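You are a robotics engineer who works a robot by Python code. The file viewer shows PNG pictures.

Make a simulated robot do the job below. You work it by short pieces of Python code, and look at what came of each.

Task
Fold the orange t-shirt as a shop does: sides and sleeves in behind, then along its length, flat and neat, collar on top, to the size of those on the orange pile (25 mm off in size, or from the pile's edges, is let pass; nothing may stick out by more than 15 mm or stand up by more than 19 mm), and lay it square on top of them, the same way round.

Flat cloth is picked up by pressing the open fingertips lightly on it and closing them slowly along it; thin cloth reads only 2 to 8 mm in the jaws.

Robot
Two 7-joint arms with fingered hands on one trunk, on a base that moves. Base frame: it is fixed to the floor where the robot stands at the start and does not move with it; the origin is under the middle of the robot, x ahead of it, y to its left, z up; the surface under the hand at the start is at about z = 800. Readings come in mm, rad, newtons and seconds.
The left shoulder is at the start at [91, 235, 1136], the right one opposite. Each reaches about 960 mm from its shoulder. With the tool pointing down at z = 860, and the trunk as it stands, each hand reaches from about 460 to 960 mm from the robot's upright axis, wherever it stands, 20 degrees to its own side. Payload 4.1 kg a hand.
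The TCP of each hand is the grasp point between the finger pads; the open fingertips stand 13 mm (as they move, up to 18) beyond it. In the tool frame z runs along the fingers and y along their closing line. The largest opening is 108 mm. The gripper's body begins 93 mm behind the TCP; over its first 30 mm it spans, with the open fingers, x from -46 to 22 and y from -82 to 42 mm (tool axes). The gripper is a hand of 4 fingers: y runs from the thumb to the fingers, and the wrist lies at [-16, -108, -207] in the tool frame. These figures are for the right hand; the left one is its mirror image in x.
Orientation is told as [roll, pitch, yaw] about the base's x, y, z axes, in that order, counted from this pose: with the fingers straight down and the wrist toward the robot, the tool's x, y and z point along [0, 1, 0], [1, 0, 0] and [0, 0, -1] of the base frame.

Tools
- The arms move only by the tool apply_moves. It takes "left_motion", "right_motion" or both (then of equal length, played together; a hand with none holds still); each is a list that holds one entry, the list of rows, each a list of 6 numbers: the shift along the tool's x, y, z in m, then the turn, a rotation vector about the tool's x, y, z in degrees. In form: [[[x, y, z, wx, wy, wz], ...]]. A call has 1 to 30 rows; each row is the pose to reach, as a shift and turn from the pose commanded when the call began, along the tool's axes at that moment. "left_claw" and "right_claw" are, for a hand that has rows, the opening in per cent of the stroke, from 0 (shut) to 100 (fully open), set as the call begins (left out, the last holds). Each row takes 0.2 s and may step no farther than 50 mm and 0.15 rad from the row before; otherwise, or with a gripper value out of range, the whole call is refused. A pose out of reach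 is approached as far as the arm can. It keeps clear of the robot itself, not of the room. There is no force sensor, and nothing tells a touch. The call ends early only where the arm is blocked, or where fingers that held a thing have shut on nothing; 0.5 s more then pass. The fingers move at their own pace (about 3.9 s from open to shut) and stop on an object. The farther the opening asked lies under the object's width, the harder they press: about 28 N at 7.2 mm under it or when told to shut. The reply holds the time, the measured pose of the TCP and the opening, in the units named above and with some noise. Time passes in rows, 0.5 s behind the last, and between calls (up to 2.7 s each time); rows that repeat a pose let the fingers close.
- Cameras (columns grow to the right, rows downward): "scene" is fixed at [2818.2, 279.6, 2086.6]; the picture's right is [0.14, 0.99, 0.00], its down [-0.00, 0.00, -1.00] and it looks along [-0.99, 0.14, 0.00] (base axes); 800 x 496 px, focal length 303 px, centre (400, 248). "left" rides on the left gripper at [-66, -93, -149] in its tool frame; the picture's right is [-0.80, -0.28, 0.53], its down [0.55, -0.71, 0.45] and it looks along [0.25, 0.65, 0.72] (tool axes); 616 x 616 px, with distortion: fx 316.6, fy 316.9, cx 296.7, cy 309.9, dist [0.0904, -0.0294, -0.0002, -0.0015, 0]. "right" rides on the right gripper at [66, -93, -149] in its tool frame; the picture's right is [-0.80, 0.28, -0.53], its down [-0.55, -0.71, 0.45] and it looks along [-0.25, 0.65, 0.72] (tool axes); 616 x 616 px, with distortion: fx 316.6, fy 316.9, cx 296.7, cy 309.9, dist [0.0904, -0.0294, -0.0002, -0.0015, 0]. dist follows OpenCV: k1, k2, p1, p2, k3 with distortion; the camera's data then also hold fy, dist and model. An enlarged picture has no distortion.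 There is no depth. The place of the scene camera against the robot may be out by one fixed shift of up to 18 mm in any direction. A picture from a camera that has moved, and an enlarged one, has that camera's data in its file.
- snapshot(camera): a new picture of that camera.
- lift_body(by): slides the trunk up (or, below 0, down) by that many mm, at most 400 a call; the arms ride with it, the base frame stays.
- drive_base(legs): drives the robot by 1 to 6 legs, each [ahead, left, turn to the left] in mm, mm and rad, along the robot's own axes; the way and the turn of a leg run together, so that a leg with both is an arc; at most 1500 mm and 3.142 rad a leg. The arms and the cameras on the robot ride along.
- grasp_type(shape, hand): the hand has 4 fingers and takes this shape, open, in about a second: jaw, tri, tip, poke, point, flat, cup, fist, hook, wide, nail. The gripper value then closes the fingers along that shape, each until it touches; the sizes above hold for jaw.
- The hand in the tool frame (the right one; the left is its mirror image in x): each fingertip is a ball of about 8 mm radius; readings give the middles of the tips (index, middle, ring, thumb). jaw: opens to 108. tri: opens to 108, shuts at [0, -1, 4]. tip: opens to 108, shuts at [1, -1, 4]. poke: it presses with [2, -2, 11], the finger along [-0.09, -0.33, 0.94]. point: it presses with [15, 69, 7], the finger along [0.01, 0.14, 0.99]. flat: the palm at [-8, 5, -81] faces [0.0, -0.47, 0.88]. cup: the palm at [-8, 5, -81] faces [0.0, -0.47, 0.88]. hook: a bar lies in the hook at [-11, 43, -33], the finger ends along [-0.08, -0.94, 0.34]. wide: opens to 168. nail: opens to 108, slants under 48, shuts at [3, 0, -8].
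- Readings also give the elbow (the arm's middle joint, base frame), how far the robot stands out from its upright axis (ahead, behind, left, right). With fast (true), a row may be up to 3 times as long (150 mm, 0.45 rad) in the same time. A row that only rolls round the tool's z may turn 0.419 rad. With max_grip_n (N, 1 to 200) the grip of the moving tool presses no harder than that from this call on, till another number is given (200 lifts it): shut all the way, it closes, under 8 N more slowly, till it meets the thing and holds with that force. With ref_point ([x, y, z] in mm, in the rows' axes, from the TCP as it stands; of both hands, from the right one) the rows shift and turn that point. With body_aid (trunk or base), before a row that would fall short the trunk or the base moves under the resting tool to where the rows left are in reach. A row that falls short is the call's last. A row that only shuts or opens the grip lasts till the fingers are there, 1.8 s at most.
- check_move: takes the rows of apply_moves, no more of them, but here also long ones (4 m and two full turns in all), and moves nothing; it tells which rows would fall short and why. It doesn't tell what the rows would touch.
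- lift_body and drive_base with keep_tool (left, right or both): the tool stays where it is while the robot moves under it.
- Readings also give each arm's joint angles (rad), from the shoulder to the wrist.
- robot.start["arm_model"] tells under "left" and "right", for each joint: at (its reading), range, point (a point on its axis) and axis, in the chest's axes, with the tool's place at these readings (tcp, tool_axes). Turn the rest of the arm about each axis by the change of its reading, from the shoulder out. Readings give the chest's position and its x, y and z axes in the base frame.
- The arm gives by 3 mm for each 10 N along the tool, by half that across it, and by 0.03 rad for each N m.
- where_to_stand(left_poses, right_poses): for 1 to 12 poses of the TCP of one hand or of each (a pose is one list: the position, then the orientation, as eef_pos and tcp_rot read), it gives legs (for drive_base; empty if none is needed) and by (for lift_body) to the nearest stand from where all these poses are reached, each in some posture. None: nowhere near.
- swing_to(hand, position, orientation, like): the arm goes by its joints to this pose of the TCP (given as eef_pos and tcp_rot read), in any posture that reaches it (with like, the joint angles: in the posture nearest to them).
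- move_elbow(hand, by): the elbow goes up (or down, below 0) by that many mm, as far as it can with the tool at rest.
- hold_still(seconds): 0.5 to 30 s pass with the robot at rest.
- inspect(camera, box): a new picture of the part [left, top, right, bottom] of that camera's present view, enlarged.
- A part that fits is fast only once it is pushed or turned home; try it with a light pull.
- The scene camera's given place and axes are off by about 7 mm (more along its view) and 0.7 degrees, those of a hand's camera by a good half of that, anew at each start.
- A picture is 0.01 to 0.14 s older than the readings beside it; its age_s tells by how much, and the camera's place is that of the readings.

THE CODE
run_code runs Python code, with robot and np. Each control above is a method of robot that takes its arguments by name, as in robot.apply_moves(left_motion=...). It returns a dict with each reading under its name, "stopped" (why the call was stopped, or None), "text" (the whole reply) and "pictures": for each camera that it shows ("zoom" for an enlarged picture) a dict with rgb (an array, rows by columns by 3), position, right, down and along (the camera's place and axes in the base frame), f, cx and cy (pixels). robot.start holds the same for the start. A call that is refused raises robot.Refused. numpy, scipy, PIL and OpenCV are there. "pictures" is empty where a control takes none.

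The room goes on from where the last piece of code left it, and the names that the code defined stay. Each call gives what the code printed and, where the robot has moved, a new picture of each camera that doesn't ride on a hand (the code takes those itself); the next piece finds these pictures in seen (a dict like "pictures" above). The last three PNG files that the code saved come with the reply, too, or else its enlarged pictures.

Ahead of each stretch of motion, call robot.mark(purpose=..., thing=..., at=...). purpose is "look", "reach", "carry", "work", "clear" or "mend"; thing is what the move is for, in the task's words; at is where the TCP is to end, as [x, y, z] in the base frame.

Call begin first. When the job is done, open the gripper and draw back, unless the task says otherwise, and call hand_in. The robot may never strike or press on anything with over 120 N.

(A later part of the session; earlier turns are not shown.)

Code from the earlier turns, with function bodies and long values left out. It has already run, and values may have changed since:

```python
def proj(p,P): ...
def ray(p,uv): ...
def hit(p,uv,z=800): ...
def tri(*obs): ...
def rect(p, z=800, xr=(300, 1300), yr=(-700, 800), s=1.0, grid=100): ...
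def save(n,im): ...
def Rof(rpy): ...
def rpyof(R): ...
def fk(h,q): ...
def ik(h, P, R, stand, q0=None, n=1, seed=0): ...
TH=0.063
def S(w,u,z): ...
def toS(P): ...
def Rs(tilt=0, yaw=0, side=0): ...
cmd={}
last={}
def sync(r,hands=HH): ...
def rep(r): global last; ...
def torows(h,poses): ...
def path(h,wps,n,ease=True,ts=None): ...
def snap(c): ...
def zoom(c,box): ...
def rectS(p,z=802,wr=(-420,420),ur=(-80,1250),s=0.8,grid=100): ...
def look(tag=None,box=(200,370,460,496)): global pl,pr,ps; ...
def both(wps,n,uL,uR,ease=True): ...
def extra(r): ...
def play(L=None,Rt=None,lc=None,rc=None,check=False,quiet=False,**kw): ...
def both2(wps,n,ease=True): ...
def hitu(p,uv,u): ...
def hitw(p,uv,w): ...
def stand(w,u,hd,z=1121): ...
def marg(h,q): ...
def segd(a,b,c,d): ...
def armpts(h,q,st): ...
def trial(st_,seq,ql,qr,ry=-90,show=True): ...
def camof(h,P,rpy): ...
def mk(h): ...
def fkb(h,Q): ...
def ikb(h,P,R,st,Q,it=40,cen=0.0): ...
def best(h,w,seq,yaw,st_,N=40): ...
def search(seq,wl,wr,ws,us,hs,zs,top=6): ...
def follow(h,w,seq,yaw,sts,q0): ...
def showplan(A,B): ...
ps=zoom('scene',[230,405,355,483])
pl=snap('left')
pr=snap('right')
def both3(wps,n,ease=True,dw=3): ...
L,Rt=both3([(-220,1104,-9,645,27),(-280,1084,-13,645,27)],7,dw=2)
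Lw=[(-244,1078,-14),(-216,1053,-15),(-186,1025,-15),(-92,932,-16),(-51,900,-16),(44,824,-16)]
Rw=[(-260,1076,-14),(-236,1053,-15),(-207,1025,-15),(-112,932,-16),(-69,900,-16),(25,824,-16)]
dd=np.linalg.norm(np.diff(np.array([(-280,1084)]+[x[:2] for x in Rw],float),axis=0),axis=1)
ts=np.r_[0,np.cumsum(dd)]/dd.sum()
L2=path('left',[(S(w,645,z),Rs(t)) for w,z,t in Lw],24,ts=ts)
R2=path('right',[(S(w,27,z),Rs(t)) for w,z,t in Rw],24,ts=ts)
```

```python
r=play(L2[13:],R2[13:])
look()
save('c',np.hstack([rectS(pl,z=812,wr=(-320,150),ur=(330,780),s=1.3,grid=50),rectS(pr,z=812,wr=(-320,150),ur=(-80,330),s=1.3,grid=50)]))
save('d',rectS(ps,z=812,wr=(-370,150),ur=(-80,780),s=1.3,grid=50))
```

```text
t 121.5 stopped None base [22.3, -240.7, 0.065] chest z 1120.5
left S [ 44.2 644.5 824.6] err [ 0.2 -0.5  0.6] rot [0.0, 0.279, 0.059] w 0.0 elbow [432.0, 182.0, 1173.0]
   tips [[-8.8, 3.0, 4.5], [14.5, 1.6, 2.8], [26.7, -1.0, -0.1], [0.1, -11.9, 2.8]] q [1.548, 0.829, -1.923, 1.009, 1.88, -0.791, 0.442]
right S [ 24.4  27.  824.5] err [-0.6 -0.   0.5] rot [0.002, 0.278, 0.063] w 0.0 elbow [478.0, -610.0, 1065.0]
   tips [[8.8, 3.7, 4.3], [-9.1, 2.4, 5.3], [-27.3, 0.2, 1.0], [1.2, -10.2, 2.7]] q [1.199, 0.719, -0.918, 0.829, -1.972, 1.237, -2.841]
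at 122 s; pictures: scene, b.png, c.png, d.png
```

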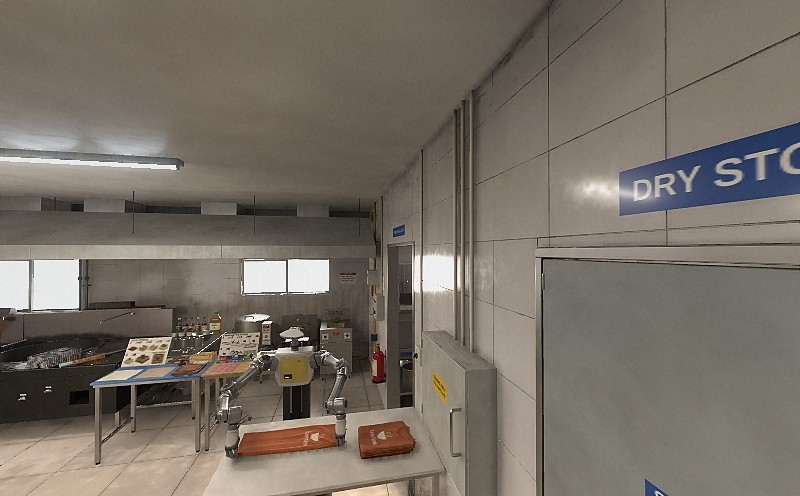

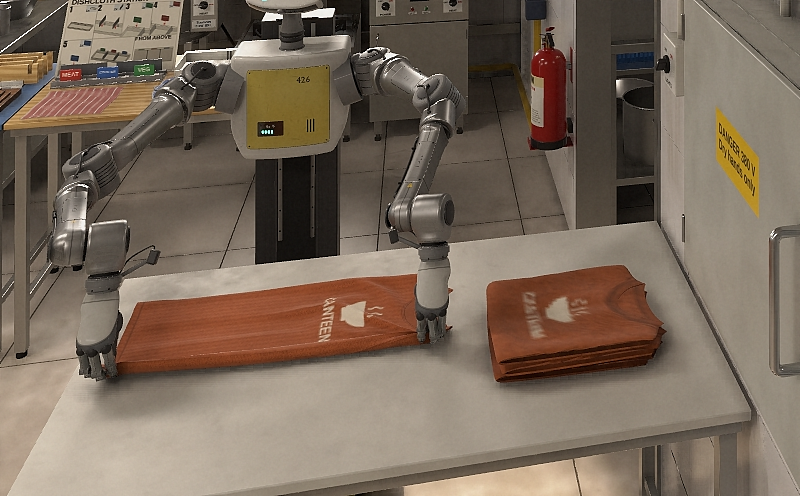

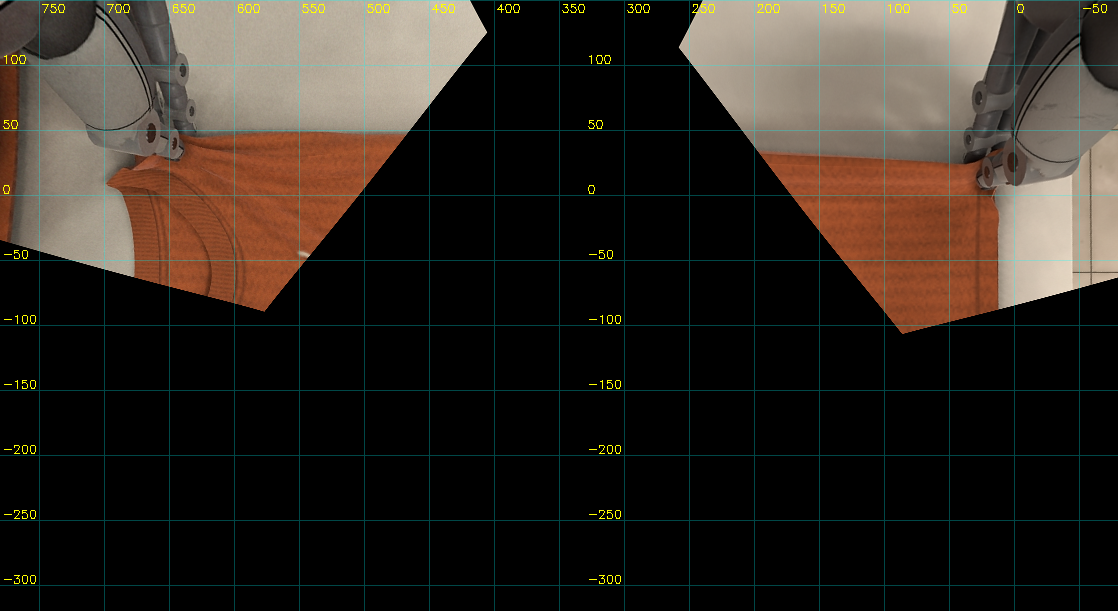

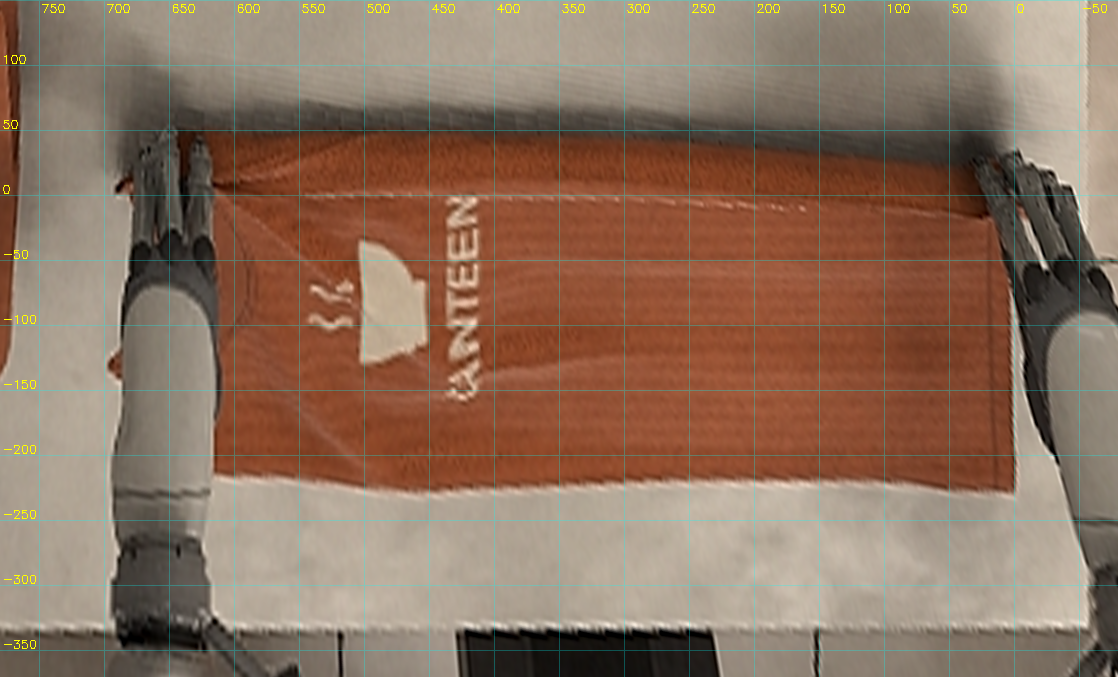

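```python
robot.mark(purpose='work',thing='orange t-shirt, lay the far fold over flat',at=[float(v) for v in S(28,29,829)])
r=robot.drive_base(legs=[[150.0,0.0,0.0]],keep_tool='both'); extra(r); rep(r); sync(r)
L=path('left',[(S(47,643,829),Rs(-55))],8);Rt=path('right',[(S(28,29,829),Rs(-55))],8)
play(L,Rt,check=True)
```

```text
t 125.9 stopped None base [173.5, -231.3, 0.061] chest z 1122.2
left S [ 44.4 644.6 824.3] err [ 0.4 -0.4  0.3] rot [0.0, 0.278, 0.059] w 0.0 elbow [494.0, 276.0, 1258.0]
   tips [[-8.8, 3.0, 4.5], [14.5, 1.6, 2.8], [26.7, -1.0, -0.1], [0.1, -11.9, 2.8]] q [1.761, 1.175, -2.255, 1.803, 1.372, -0.567, 1.082]
right S [ 25.4  27.1 824.4] err [0.3 0.1 0.4] rot [0.002, 0.278, 0.063] w 0.0 elbow [557.0, -713.0, 1060.0]
   tips [[8.8, 3.7, 4.3], [-9.1, 2.4, 5.3], [-27.3, 0.2, 1.0], [1.2, -10.2, 2.7]] q [1.002, 1.019, -0.908, 1.56, -2.002, 1.333, -2.438]
every row is in reach
left fingertips at the last pose, as now bent (base frame): [[811.0, 161.0, 824.0], [810.0, 184.0, 826.0], [809.0, 197.0, 830.0], [802.0, 170.0, 837.0]]
right fingertips at the last pose, as now bent (base frame): [[829.0, -434.0, 823.0], [829.0, -452.0, 824.0], [833.0, -470.0, 829.0], [823.0, -443.0, 835.0]]
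at 126 s; pictures: scene
```

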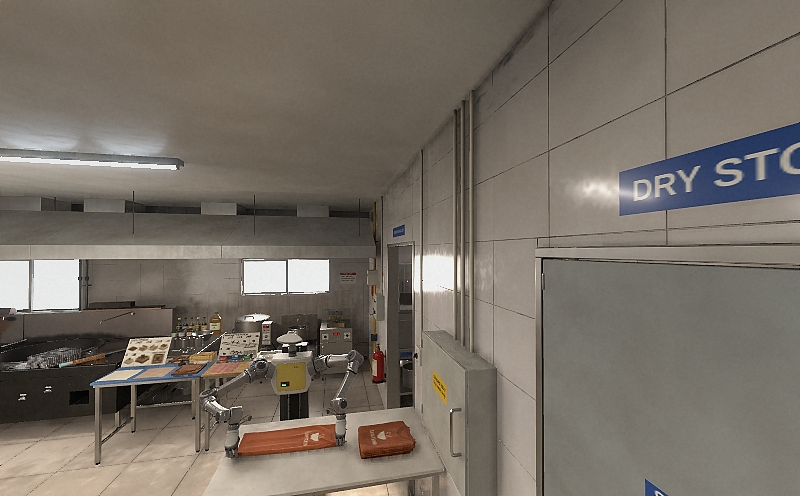

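```python
L=path('left',[(S(47,643,825),Rs(-55))],8);Rt=path('right',[(S(28,29,825),Rs(-55))],8)
r=play(L,Rt)
robot.mark(purpose='clear',thing='orange t-shirt, far fold',at=[float(v) for v in S(60,40,900)])
Lc=[cmd['left']]*3+path('left',[(S(72,642,830),Rs(-50)),(S(92,640,848),Rs(-40)),(S(85,630,910),Rs(-20))],8)
Rc=[cmd['right']]*3+path('right',[(S(53,30,830),Rs(-50)),(S(73,32,848),Rs(-40)),(S(66,42,910),Rs(-20))],8)
play(Lc,Rc,check=True)
```

```text
t 128.0 stopped None base [173.6, -231.3, 0.061] chest z 1121.4
left S [ 47.7 642.9 824.9] err [ 0.7 -0.1 -0.1] rot [-0.003, 0.956, 0.059] w 0.0 elbow [592.0, 173.0, 1160.0]
   tips [[-8.9, 3.3, 5.3], [14.8, 1.2, 3.9], [26.7, -1.0, -0.1], [0.1, -11.9, 2.8]] q [1.529, 0.764, -1.915, 0.89, 2.164, -1.456, 0.271]
right S [ 28.5  28.9 824.7] err [ 0.5 -0.1 -0.3] rot [-0.007, 0.958, 0.058] w 0.0 elbow [632.0, -587.0, 1062.0]
   tips [[8.8, 3.7, 4.3], [-9.1, 2.4, 5.3], [-27.3, 0.2, 1.0], [1.1, -11.2, 3.0]] q [1.21, 0.684, -1.028, 0.738, -1.723, 1.799, -2.883]
every row is in reach
left fingertips at the last pose, as now bent (base frame): [[852.0, 151.0, 904.0], [850.0, 174.0, 906.0], [848.0, 187.0, 910.0], [838.0, 159.0, 911.0]]
right fingertips at the last pose, as now bent (base frame): [[870.0, -419.0, 904.0], [869.0, -437.0, 905.0], [870.0, -455.0, 910.0], [857.0, -428.0, 911.0]]
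at 128 s; pictures: scene
```

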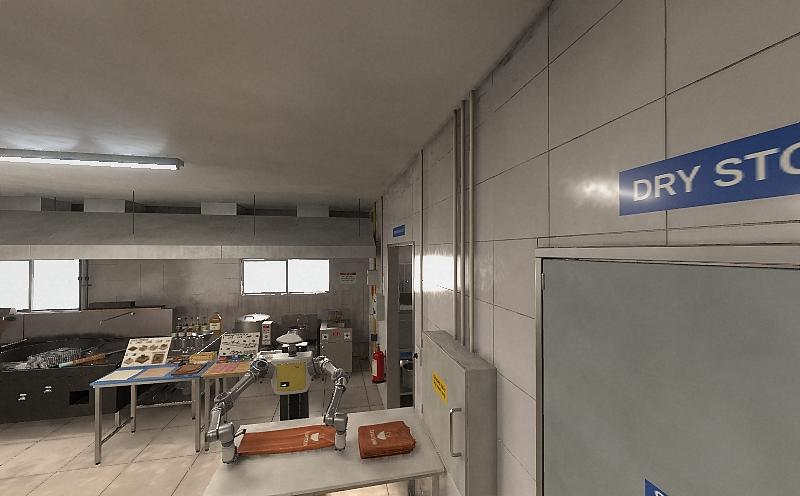

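```python
r=play(Lc,Rc,lc=21,rc=21)
robot.mark(purpose='reach',thing='orange t-shirt, middle of its length',at=[float(v) for v in S(-90,560,1060)])
L=path('left',[(S(30,610,990),Rs(-5,-8)),(S(-90,570,1060),Rs(0,-20))],8)
Rt=path('right',[(S(10,45,990),Rs(-5)),(S(-80,40,1060),Rs(0))],8)
play(L,Rt,check=True)
r=play(L,Rt,lc=48,rc=48)
pl=snap('left');pr=snap('right');ps=zoom('scene',[230,405,355,483])
save('a',ps['rgb'])
save('b',rectS(pl,z=812,wr=(-320,150),ur=(-80,780),s=1.3,grid=50))
save('c',rectS(pr,z=812,wr=(-320,150),ur=(-80,780),s=1.3,grid=50))
```

```text
t 132.0 stopped None base [173.6, -231.3, 0.061] chest z 1122.7
left S [ 84.7 629.4 910.6] err [-0.3 -0.6  0.6] rot [-0.002, 0.349, 0.059] w 23.5 elbow [509.0, 247.0, 1288.0]
   tips [[-8.9, 19.1, 3.5], [9.9, 19.7, 4.2], [27.7, 18.8, -0.3], [0.8, -19.5, 3.4]] q [1.861, 1.107, -2.131, 1.609, 1.799, -0.799, 0.737]
right S [ 66.2  41.7 910.5] err [ 0.2 -0.3  0.5] rot [0.002, 0.349, 0.066] w 23.5 elbow [595.0, -675.0, 1111.0]
   tips [[9.4, 18.6, 3.9], [-10.1, 19.4, 4.0], [-27.1, 19.1, 0.2], [-0.7, -20.2, 2.8]] q [1.215, 0.958, -0.942, 1.347, -1.859, 1.47, -2.55]
every row is in reach
left fingertips at the last pose, as now bent (base frame): [[695.0, 75.0, 1056.0], [700.0, 93.0, 1056.0], [706.0, 110.0, 1060.0], [660.0, 95.0, 1057.0]]
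right fingertips at the last pose, as now bent (base frame): [[741.0, -429.0, 1056.0], [742.0, -448.0, 1056.0], [743.0, -465.0, 1060.0], [703.0, -441.0, 1057.0]]
t 134.8 stopped None base [173.6, -231.3, 0.061] chest z 1121.2
left S [ -91.2  569.3 1060.9] err [-1.2 -0.8  0.9] rot [-0.002, 0.0, -0.286] w 49.6 elbow [308.0, 347.0, 1308.0]
   tips [[-9.4, 33.6, 3.9], [9.7, 33.2, 4.6], [28.5, 33.5, 0.6], [2.7, -33.5, 2.7]] q [2.211, 1.689, -2.063, 2.426, 1.408, -0.848, 0.885]
right S [ -81.4   40.4 1060.3] err [-1.4  0.3  0.3] rot [0.002, 0.0, 0.061] w 49.3 elbow [503.0, -767.0, 1191.0]
   tips [[8.9, 33.6, 4.4], [-10.2, 32.5, 5.0], [-27.1, 33.9, 0.1], [-3.4, -34.2, 3.0]] q [1.26, 1.344, -0.724, 2.084, -1.815, 1.552, -2.135]
at 135 s; pictures: scene, a.png, b.png, c.png
```

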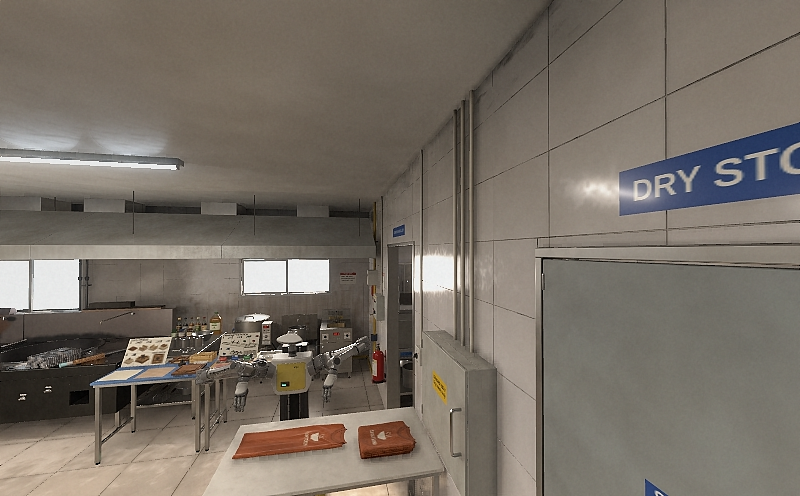

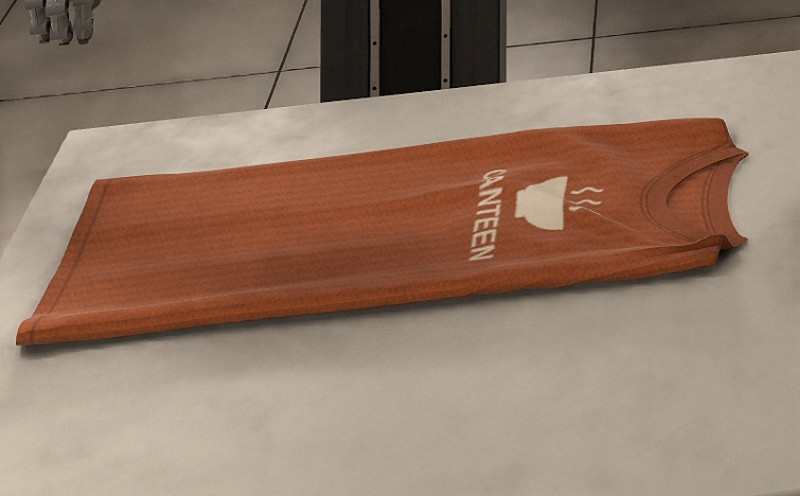

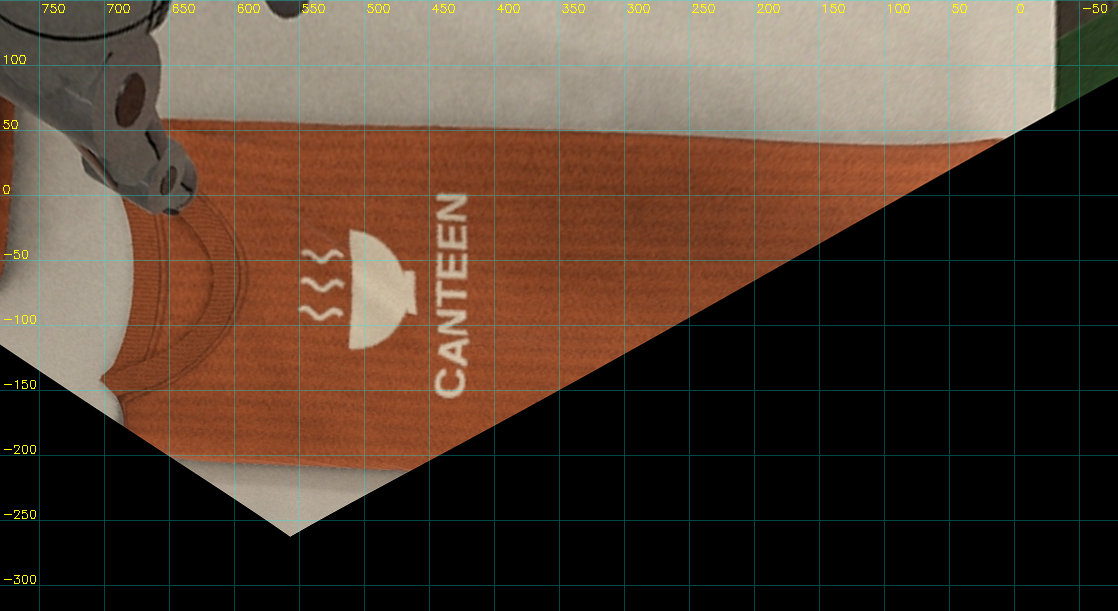

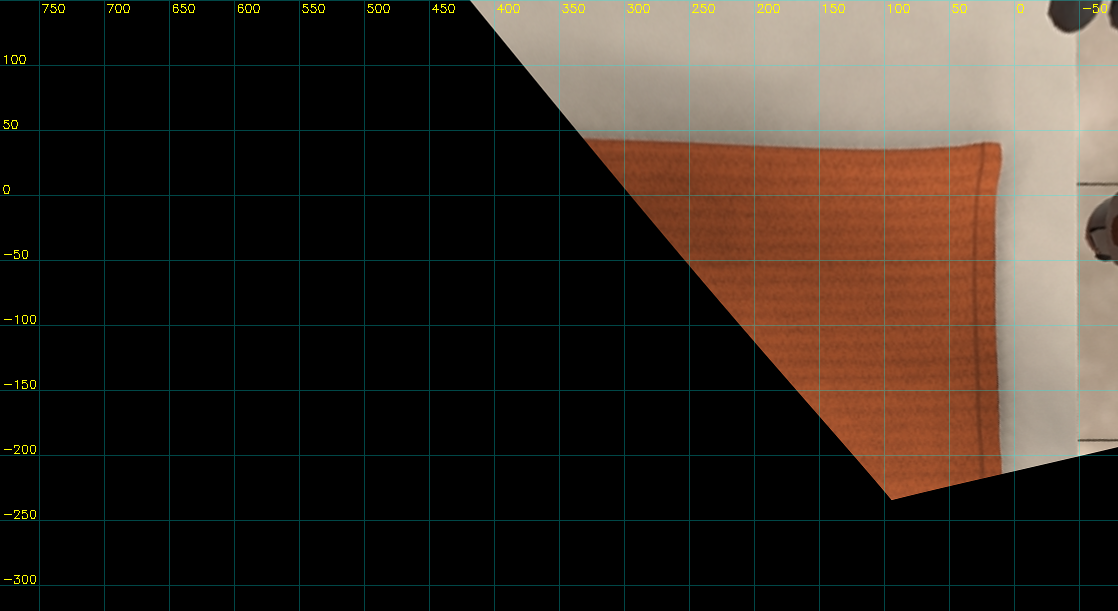

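```python
sq1=[(341,818,0),(500,1000,10),(670,1230,22)]
sq2=[(1125,1230,25),(1125,1165,25),(970,1020,25),(800,888,45)]
def showplan(A,B):
    seq=sq1+sq2;sts=[A]*3+[B]*4
    l=follow('left',[-185]*3+[-30]*4,seq,-90,sts,[1.2,0.9,-1.2,1.6,1.5,-1.0,-1.0])
    r=follow('right',[7]*3+[162]*4,seq,90,sts,[1.0,0.9,-0.9,1.4,1.3,-1.0,-0.4])
    for s_,a,b in zip(seq,l,r):
        print(s_,'L',a[:3],toS(a[3][3]).round(),'\n        R',b[:3],toS(b[3][3]).round())
    return l,r
pl_,pr_=showplan((-620,190,46,1320),(-490,600,46,1320))
print();showplan((-620,190,46,1250),(-490,600,46,1250));
print(toS([173.6,-231.3,0]))
```

```text
(341, 818, 0) L (array([ 1.07,  0.06, -1.45,  1.37,  1.6 , -1.  , -1.03]), 0, 0.46) [-457.  603. 1132.] 
        R (array([ 0.34,  1.12, -0.89,  1.83,  1.05, -0.58, -0.07]), 0, 0.68) [ -81.  -67. 1157.]
(500, 1000, 10) L (array([ 1.36,  0.39, -1.32,  1.62,  1.78, -1.23, -0.96]), 0, 0.78) [-481.  707. 1271.] 
        R (array([ 0.64,  1.04, -0.78,  1.91,  1.09, -0.78,  0.13]), 0, 0.6) [ -41.   20. 1182.]
(670, 1230, 22) L (array([ 1.75,  0.6 , -1.29,  1.39,  2.06, -1.56, -1.2 ]), 0, 0.45) [-510.  721. 1443.] 
        R (array([ 1.1 ,  0.83, -0.71,  1.67,  1.19, -0.92,  0.19]), 0, 0.85) [ -21.  174. 1259.]
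(1125, 1230, 25) L (array([ 1.81,  0.52, -1.41,  1.16,  2.08, -1.57, -1.37]), 0, 0.44) [-356. 1108. 1455.] 
        R (array([ 1.16,  0.74, -0.73,  1.46,  1.24, -0.84,  0.06]), 0, 1.05) [  98.  624. 1262.]
(1125, 1165, 25) L (array([ 1.75,  0.52, -1.49,  1.22,  2.06, -1.45, -1.37]), 0, 0.56) [-355. 1116. 1429.] 
        R (array([ 1.07,  0.71, -0.75,  1.46,  1.19, -0.76,  0.04]), 0, 1.06) [  92.  617. 1227.]
(970, 1020, 25) L (array([ 1.66,  0.36, -1.63,  1.53,  1.89, -1.1 , -0.99]), 0, 0.76) [-316. 1091. 1374.] 
        R (array([ 0.65,  0.95, -0.74,  1.77,  1.14, -0.54, -0.01]), 0, 0.74) [  83.  454. 1160.]
(800, 888, 45) L (array([ 1.57, -0.16, -1.83,  1.41,  1.45, -1.15, -0.45]), 0, 0.25) [-232.  937. 1278.] 
        R (array([ 0.48,  1.2 , -1.32,  1.63,  0.96,  0.62,  0.1 ]), 0, 0.88) [  68.  350. 1190.]

(341, 818, 0) L (array([ 1.15,  0.12, -1.39,  1.53,  1.62, -1.04, -0.9 ]), 0, 0.52) [-453.  629. 1096.] 
        R (array([ 0.37,  1.23, -0.82,  1.98,  1.1 , -0.65,  0.  ]), 0, 0.53) [ -70.  -82. 1127.]
(500, 1000, 10) L (array([ 1.44,  0.42, -1.23,  1.67,  1.85, -1.31, -0.91]), 0, 0.7) [-481.  714. 1236.] 
        R (array([ 0.73,  1.11, -0.73,  1.98,  1.18, -0.87,  0.17]), 0, 0.53) [ -28.   20. 1149.]
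(670, 1230, 22) L (array([ 1.88,  0.6 , -1.31,  1.28,  2.17, -1.64, -1.24]), 0, 0.37) [-509.  701. 1419.] 
        R (array([ 1.22,  0.85, -0.69,  1.63,  1.28, -1.  ,  0.2 ]), 0, 0.88) [ -18.  185. 1231.]
(1125, 1230, 25) L (array([ 1.95,  0.51, -1.47,  1.02,  2.21, -1.65, -1.44]), 0, 0.36) [-351. 1082. 1430.] 
        R (array([ 1.27,  0.75, -0.7 ,  1.43,  1.3 , -0.93,  0.07]), 0, 1.08) [ 101.  634. 1234.]
(1125, 1165, 25) L (array([ 1.88,  0.52, -1.54,  1.14,  2.19, -1.51, -1.42]), 0, 0.49) [-354. 1097. 1407.] 
        R (array([ 1.17,  0.74, -0.73,  1.46,  1.24, -0.85,  0.07]), 0, 1.05) [  99.  624. 1196.]
(970, 1020, 25) L (array([ 1.82,  0.4 , -1.65,  1.55,  2.06, -1.11, -1.03]), 0, 0.81) [-321. 1082. 1367.] 
        R (array([ 0.71,  1.01, -0.68,  1.85,  1.17, -0.64,  0.06]), 0, 0.66) [  96.  453. 1121.]
(800, 888, 45) L (array([ 1.82, -0.11, -1.83,  1.52,  1.66, -1.07, -0.44]), 0, 0.29) [-224.  930. 1296.] 
        R (array([ 0.42,  1.32, -1.14,  1.81,  0.95,  0.49,  0.14]), 0, 0.7) [  64.  319. 1152.]
[-615.4  282.     0. ]
at 135 s; pictures: none, as the robot has not moved
```

```python
def leg_to(w,u,hd):
    x,y,h=last['robot x, y, heading'];t=S(w,u,0)[:2]-np.array([x,y]);th=TH+np.radians(hd)-h
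    d=np.array([[np.cos(h),np.sin(h)],[-np.sin(h),np.cos(h)]])@t
    if abs(th)>1e-3:
        V=np.array([[np.sin(th),-(1-np.cos(th))],[1-np.cos(th),np.sin(th)]])/th;d=np.linalg.solve(V,d)
    return [float(d[0]),float(d[1]),float(th)]
robot.mark(purpose='reach',thing='orange t-shirt, middle of its length',at=[float(v) for v in S(7,338,960)])
r=robot.lift_body(by=160);extra(r);last=r;sync(r)
r=robot.drive_base(legs=[leg_to(-620,190,46)]);extra(r);sync(r);rep(r)
YW=-2.2
try:
    r=robot.swing_to(hand='right',position=[float(v) for v in S(7,338,1000)],orientation=[float(v) for v in rpyof(Rs(0,90+YW))],like=[0.6,1.15,-0.8,1.95,1.1,-0.8,0.0])
    extra(r);sync(r);rep(r)
except robot.Refused as e: print('REFUSED',e)
```

```text
t 139.9 stopped None base [173.9, -325.6, 0.861] chest z 1282.0
left S [-461.2  767.8 1220.5] err [0. 0. 0.] rot [-0.002, 0.002, 0.511] w 49.6 elbow [-148.0, 178.0, 1469.0]
   tips [[-9.4, 33.6, 3.9], [9.7, 33.2, 4.6], [28.5, 33.5, 0.6], [2.7, -33.5, 2.7]] q [2.211, 1.688, -2.066, 2.426, 1.405, -0.845, 0.888]
right S [ -76.   405.1 1220. ] err [0. 0. 0.] rot [0.002, 0.002, 0.859] w 49.3 elbow [786.0, -460.0, 1350.0]
   tips [[8.9, 33.6, 4.4], [-10.2, 32.5, 5.0], [-27.1, 33.9, 0.1], [-3.4, -34.2, 3.0]] q [1.255, 1.342, -0.721, 2.084, -1.819, 1.553, -2.136]
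t 144.8 stopped None base [173.8, -325.6, 0.861] chest z 1284.7
left S [-461.   767.  1220.9] err [0. 0. 0.] rot [-0.002, 0.002, 0.51] w 49.6 elbow [-147.0, 179.0, 1471.0]
   tips [[-9.4, 33.6, 3.9], [9.7, 33.2, 4.6], [28.5, 33.5, 0.6], [2.7, -33.5, 2.7]] q [2.199, 1.688, -2.061, 2.429, 1.395, -0.843, 0.894]
right S [   6.8  338.4 1000.6] err [0. 0. 0.] rot [0.002, 0.002, 1.595] w 49.3 elbow [750.0, -583.0, 1247.0]
   tips [[8.9, 33.6, 4.4], [-10.2, 32.5, 5.0], [-27.1, 33.9, 0.1], [-3.4, -34.2, 3.0]] q [0.471, 1.438, -0.649, 2.185, 1.306, -0.817, 0.126]
at 145 s; pictures: scene
```

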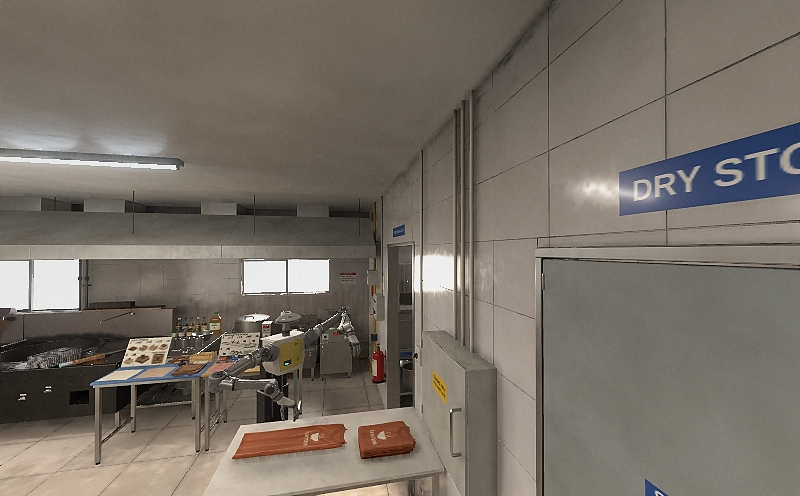

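```python
robot.mark(purpose='reach',thing='orange t-shirt, middle of its length',at=[float(v) for v in S(-186,346,1000)])
try:
    r=robot.swing_to(hand='left',position=[float(v) for v in S(-186,346,1000)],orientation=[float(v) for v in rpyof(Rs(0,-90+YW))],like=[1.45,0.25,-1.35,1.75,1.85,-1.25,-0.85])
    extra(r);sync(r);rep(r)
except robot.Refused as e: print('REFUSED',e)
look(box=(190,340,450,496))
save('c',np.vstack([rectS(pl,z=812,wr=(-320,250),ur=(-80,1250),s=0.85,grid=50),rectS(pr,z=812,wr=(-320,250),ur=(-80,1250),s=0.85,grid=50)]))
```

```text
t 148.6 stopped None base [173.8, -325.6, 0.861] chest z 1282.9
left S [-185.4  346.2 1000.5] err [0. 0. 0.] rot [-0.003, -0.002, -1.55] w 49.6 elbow [323.0, 159.0, 1223.0]
   tips [[-9.4, 33.6, 3.9], [9.7, 33.2, 4.6], [28.5, 33.5, 0.6], [2.7, -33.5, 2.7]] q [1.377, 0.236, -1.246, 1.723, 1.808, -1.143, -0.777]
right S [  7.5 337.6 999.9] err [0. 0. 0.] rot [0.002, 0.0, 1.595] w 49.3 elbow [750.0, -583.0, 1244.0]
   tips [[8.9, 33.6, 4.4], [-10.2, 32.5, 5.0], [-27.1, 33.9, 0.1], [-3.4, -34.2, 3.0]] q [0.464, 1.436, -0.637, 2.192, 1.304, -0.826, 0.129]
at 149 s; pictures: scene, a.png, b.png, c.png
```

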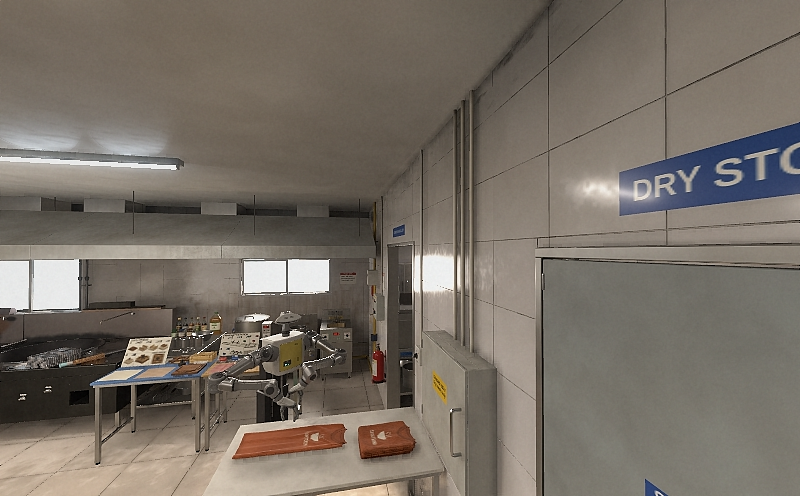

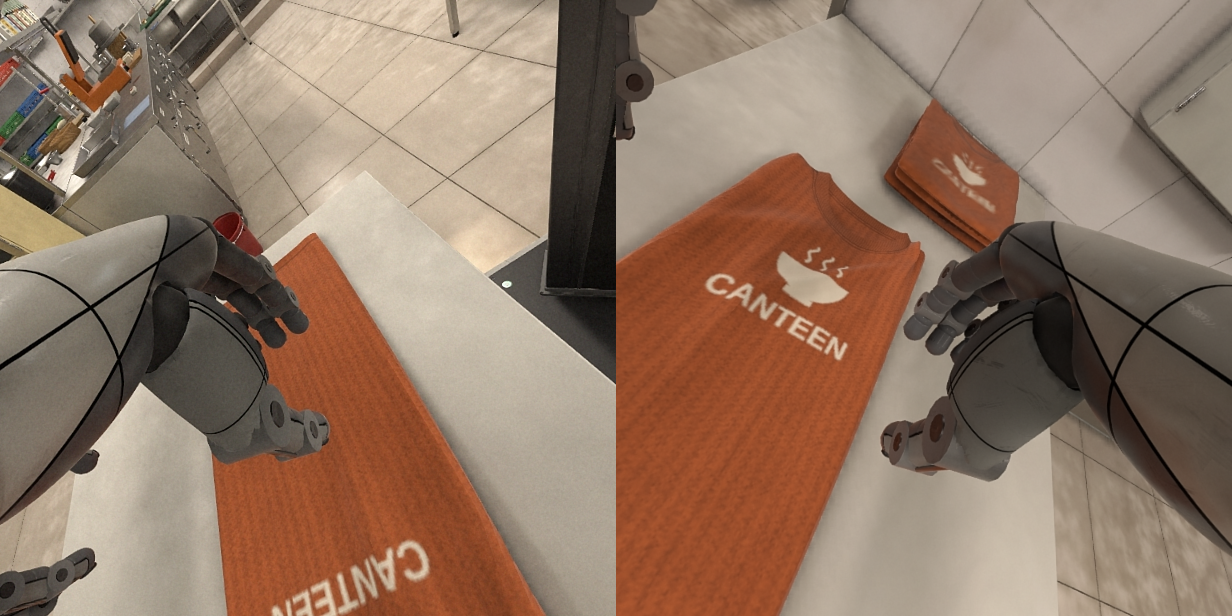

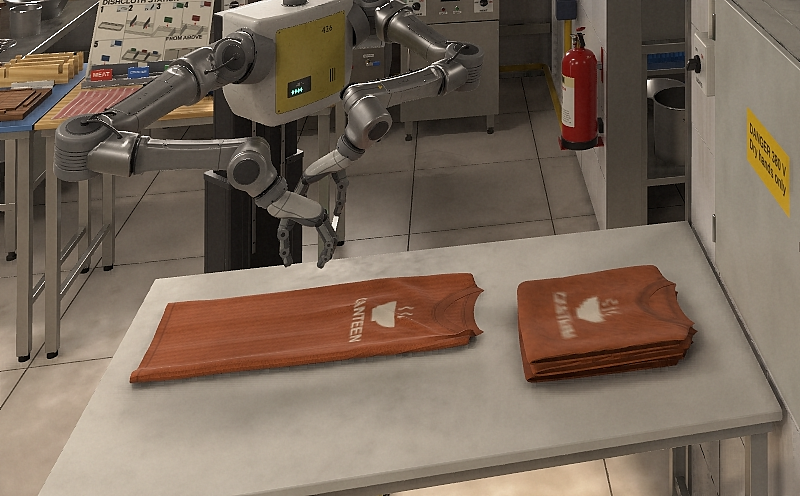

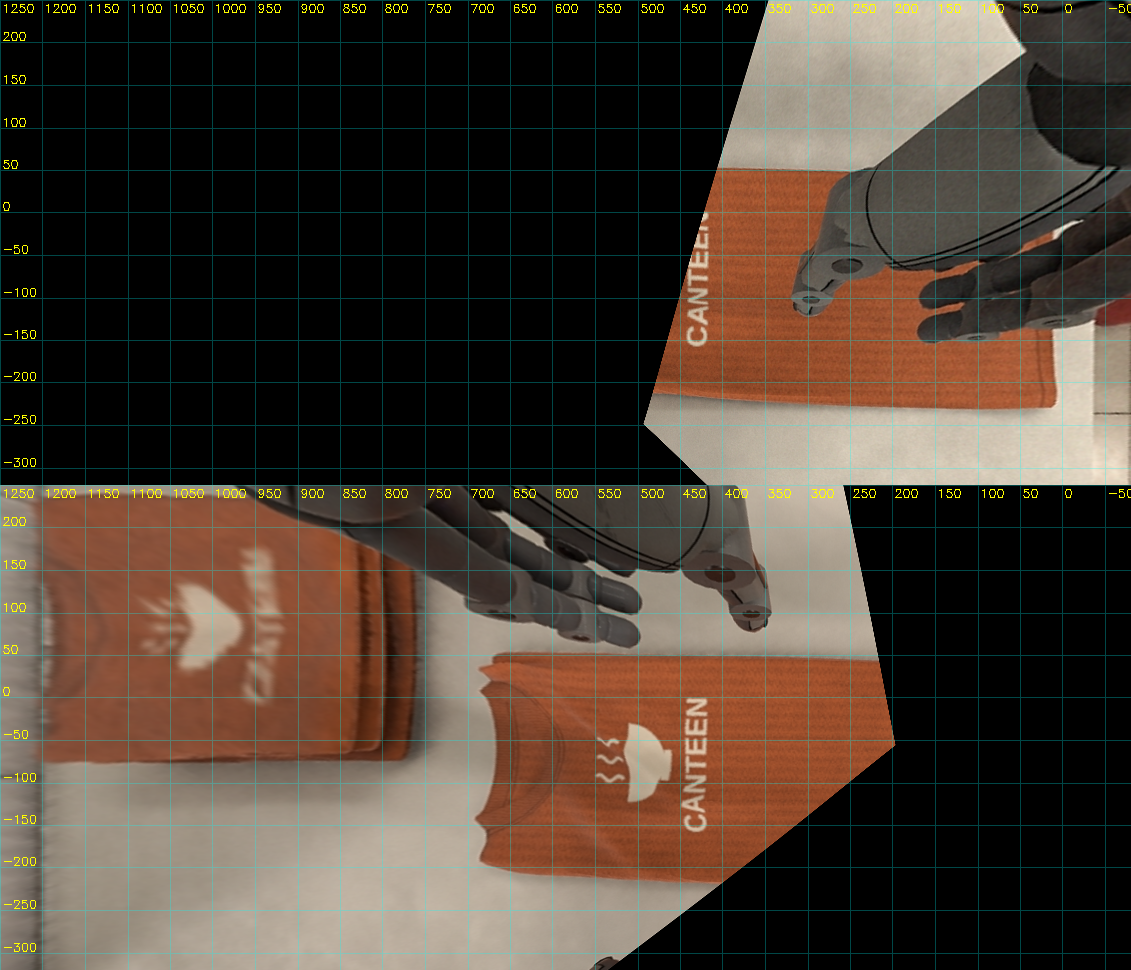

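```python
def PL(w,u,z,t=0,y=0): return (S(w,u,z),Rs(-t,-90+y))
def PR(w,u,z,t=0,y=0): return (S(w,u,z),Rs(t,90+y))
robot.mark(purpose='reach',thing='orange t-shirt, middle of its length',at=[float(v) for v in S(10,338,816)])
L=path('left',[PL(-184,346,822,0,YW)],8);Rt=path('right',[PR(10,338.5,822,0,YW)],8)
play(L,Rt,check=True)
r=play(L,Rt,lc=44,rc=44)
L=path('left',[PL(-184,346,815,0,YW)],2);Rt=path('right',[PR(10,338.5,815,0,YW)],2)
r=play(L,Rt)
look()
```

```text
every row is in reach
left fingertips at the last pose, as now bent (base frame): [[592.0, -173.0, 817.0], [611.0, -173.0, 817.0], [629.0, -173.0, 822.0], [602.0, -106.0, 819.0]]
right fingertips at the last pose, as now bent (base frame): [[784.0, -102.0, 818.0], [803.0, -102.0, 817.0], [820.0, -100.0, 822.0], [798.0, -169.0, 819.0]]
t 150.7 stopped None base [173.8, -325.6, 0.861] chest z 1281.4
left S [-184.6  346.6  821.5] err [-0.7  0.6 -0.5] rot [0.002, 0.002, -1.541] w 47.3 elbow [313.0, 119.0, 1122.0]
   tips [[-9.4, 31.6, 3.7], [9.9, 30.9, 4.1], [27.6, 32.5, 0.5], [2.7, -32.2, 2.7]] q [1.147, 0.115, -1.431, 1.475, 1.651, -1.021, -0.995]
right S [ 10.  338.4 821.9] err [ 0.  -0.1 -0.1] rot [0.004, 0.0, 1.595] w 47.3 elbow [728.0, -562.0, 1134.0]
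   tips [[8.8, 32.9, 5.6], [-9.8, 31.5, 4.8], [-27.1, 31.5, 0.5], [-2.8, -31.8, 2.9]] q [0.333, 1.173, -0.805, 1.932, 1.037, -0.654, 0.019]
t 151.6 stopped None base [173.8, -325.6, 0.861] chest z 1281.6
left S [-183.9  346.4  816.4] err [0.1 0.4 1.4] rot [0.003, 0.002, -1.543] w 47.3 elbow [313.0, 116.0, 1119.0]
   tips [[-9.4, 31.6, 3.7], [9.9, 30.9, 4.1], [27.6, 32.5, 0.5], [2.7, -32.2, 2.7]] q [1.14, 0.106, -1.433, 1.456, 1.651, -1.019, -1.011]
right S [ 10.4 338.9 816.7] err [0.3 0.4 1.7] rot [0.0, -0.002, 1.593] w 47.3 elbow [727.0, -560.0, 1130.0]
   tips [[8.9, 30.5, 3.7], [-10.4, 31.1, 3.3], [-27.1, 31.5, 0.5], [-2.8, -31.8, 2.9]] q [0.332, 1.161, -0.81, 1.916, 1.031, -0.648, 0.012]
at 152 s; pictures: scene, a.png, b.png
```

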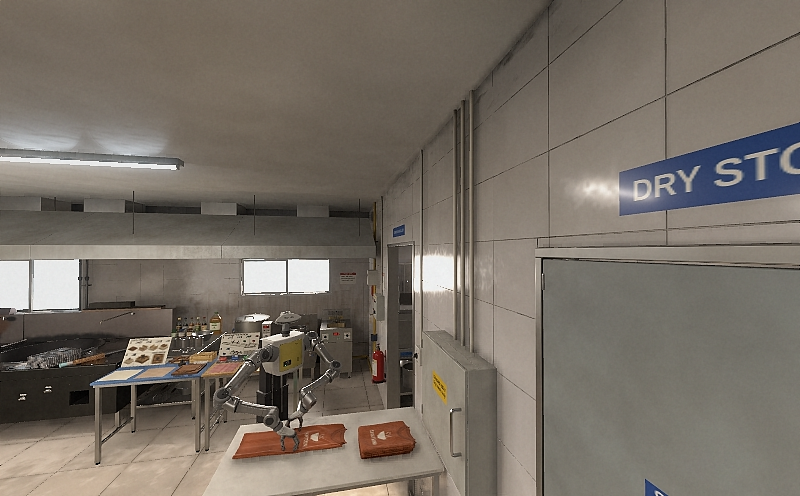

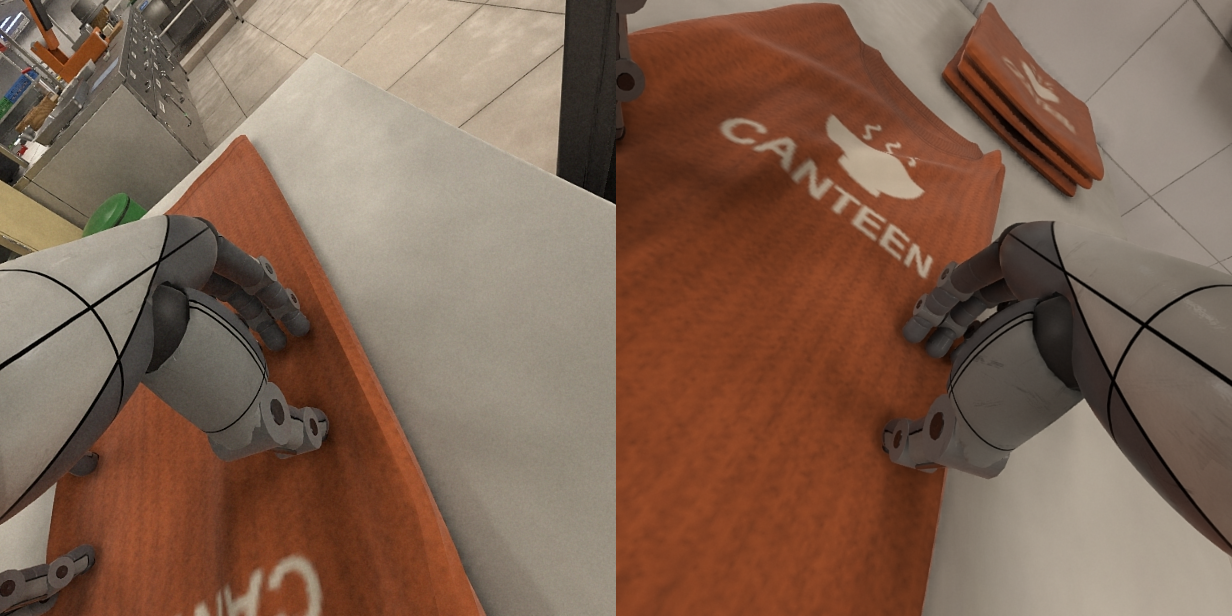

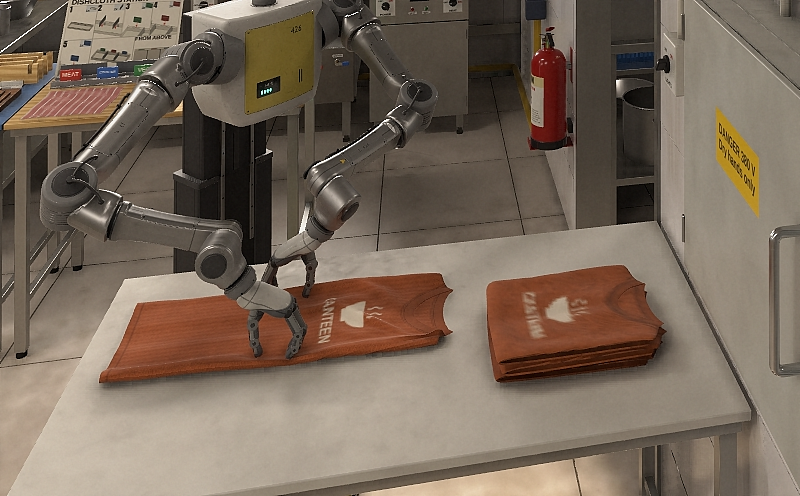

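```python
robot.mark(purpose='work',thing='orange t-shirt, pinch the middle of its length',at=[float(v) for v in S(10,338,814)])
r=play([PL(-184,346,814.3,0,YW)]*2,[PR(10,338.5,814.3,0,YW)]*2,lc=0,rc=0)
look(box=(230,400,360,481))
```

```text
t 154.7 stopped None base [173.8, -325.6, 0.861] chest z 1281.4
left S [-182.9  346.6  816.7] err [1.  0.7 2.4] rot [0.005, 0.005, -1.543] w 0.0 elbow [314.0, 116.0, 1120.0]
   tips [[-8.1, 1.7, 4.3], [7.1, 3.5, 4.4], [27.8, 1.7, 0.9], [0.0, -16.2, 4.3]] q [1.141, 0.105, -1.433, 1.454, 1.648, -1.019, -1.009]
right S [ 10.4 338.7 816.9] err [0.4 0.2 2.6] rot [0.002, 0.0, 1.595] w 0.0 elbow [728.0, -560.0, 1131.0]
   tips [[9.0, 1.5, 4.3], [-13.5, 3.0, 3.6], [-28.0, -0.9, -0.3], [0.6, -14.3, 4.8]] q [0.333, 1.162, -0.81, 1.916, 1.035, -0.649, 0.01]
at 155 s; pictures: scene, a.png, b.png
```

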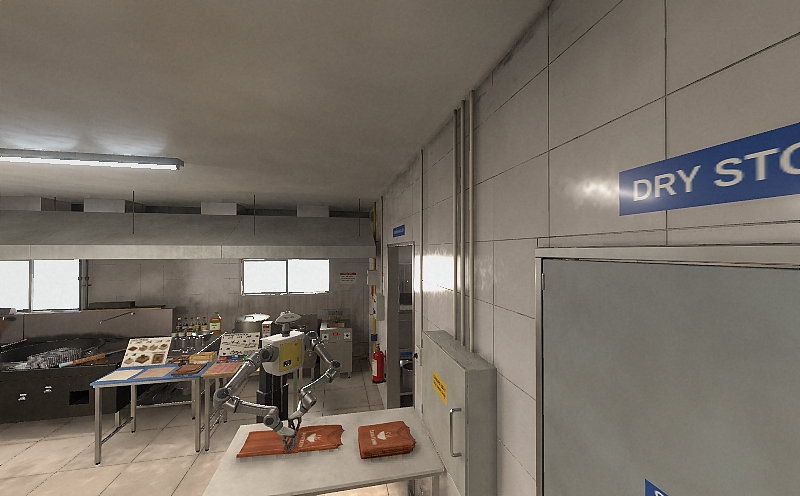

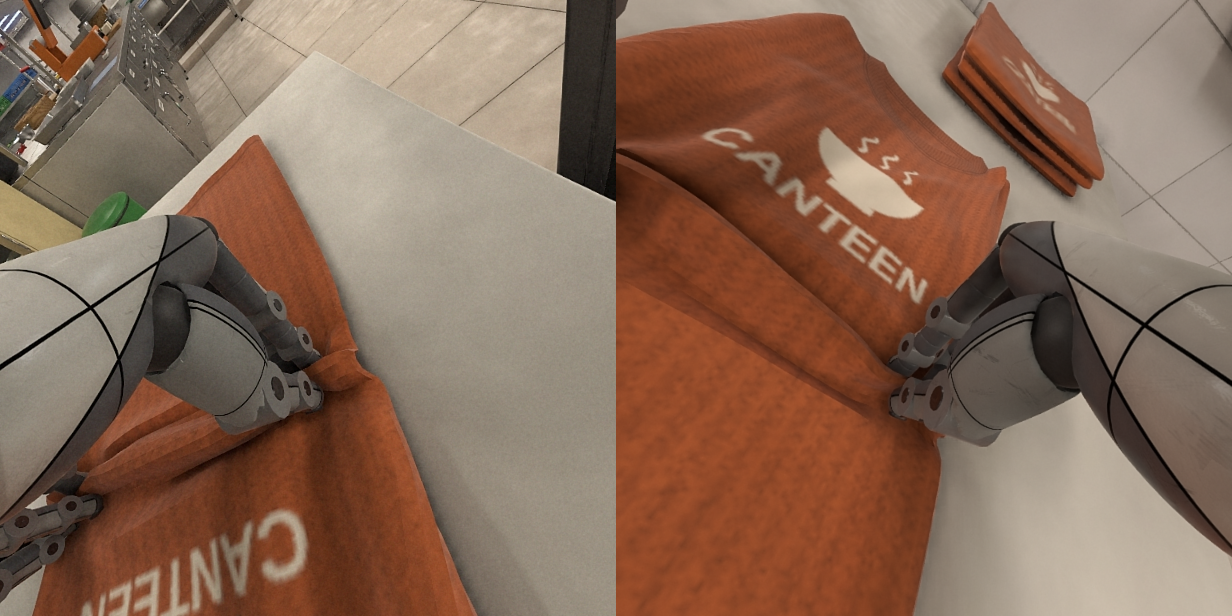

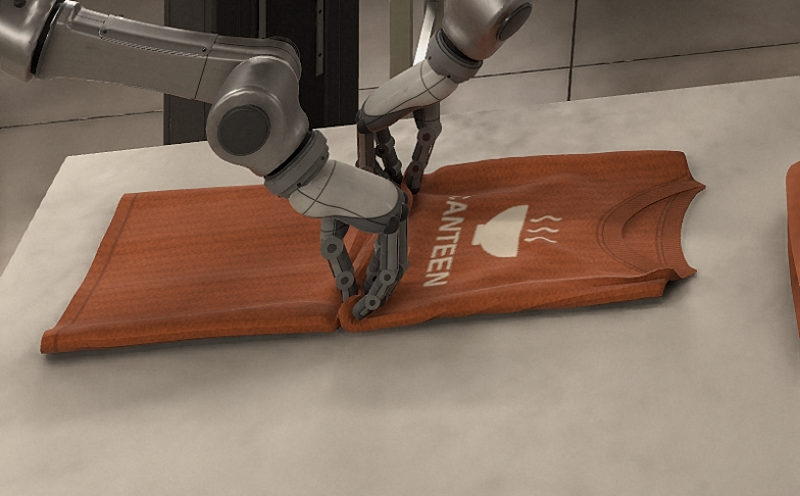

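```python
robot.mark(purpose='work',thing='orange t-shirt, fold along its length',at=[float(v) for v in S(35,670,1230)])
def pair(wps,n,ease=True):
    # wps: centre w, u, z, tilt, yaw, half spacing
    Lp=[];Rp=[]
    for w,u,z,t,y,hs in wps:
        a=np.radians(y);dw,du=hs*np.cos(a),hs*np.sin(a)
        Lp.append(PL(w-dw,u-du,z,t,y));Rp.append(PR(w+dw,u+du,z,t,y))
    return path('left',Lp,n,ease),path('right',Rp,n,ease)
L,Rt=pair([(-86,358,850,0,YW,98),(-82,450,965,6,YW,99)],8)
play(L,Rt,check=True)
r=play(L,Rt)
look(box=(230,385,370,472))
```

```text
every row is in reach
left fingertips at the last pose, as now bent (base frame): [[586.0, -34.0, 960.0], [602.0, -35.0, 959.0], [623.0, -34.0, 964.0], [595.0, -16.0, 962.0]]
right fingertips at the last pose, as now bent (base frame): [[785.0, -25.0, 961.0], [808.0, -23.0, 961.0], [822.0, -27.0, 965.0], [794.0, -41.0, 960.0]]
t 158.4 stopped None base [173.8, -325.6, 0.861] chest z 1282.2
left S [-181.5  454.1  964.7] err [-0.6  0.3 -0.3] rot [0.002, 0.108, -1.539] w 0.0 elbow [291.0, 189.0, 1225.0]
   tips [[-9.2, 2.1, 3.8], [7.5, 2.5, 4.2], [27.8, 1.7, 0.9], [0.0, -16.2, 4.3]] q [1.356, 0.347, -1.293, 1.648, 1.799, -1.206, -0.942]
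right S [ 16.8 446.6 964.6] err [-0.2  0.4 -0.4] rot [0.0, -0.101, 1.592] w 0.0 elbow [761.0, -498.0, 1163.0]
   tips [[9.3, 2.4, 5.2], [-14.3, 2.4, 4.0], [-26.9, -0.8, -0.1], [0.6, -11.5, 2.7]] q [0.593, 1.138, -0.735, 1.997, 1.115, -0.838, 0.159]
at 158 s; pictures: scene, a.png, b.png
```

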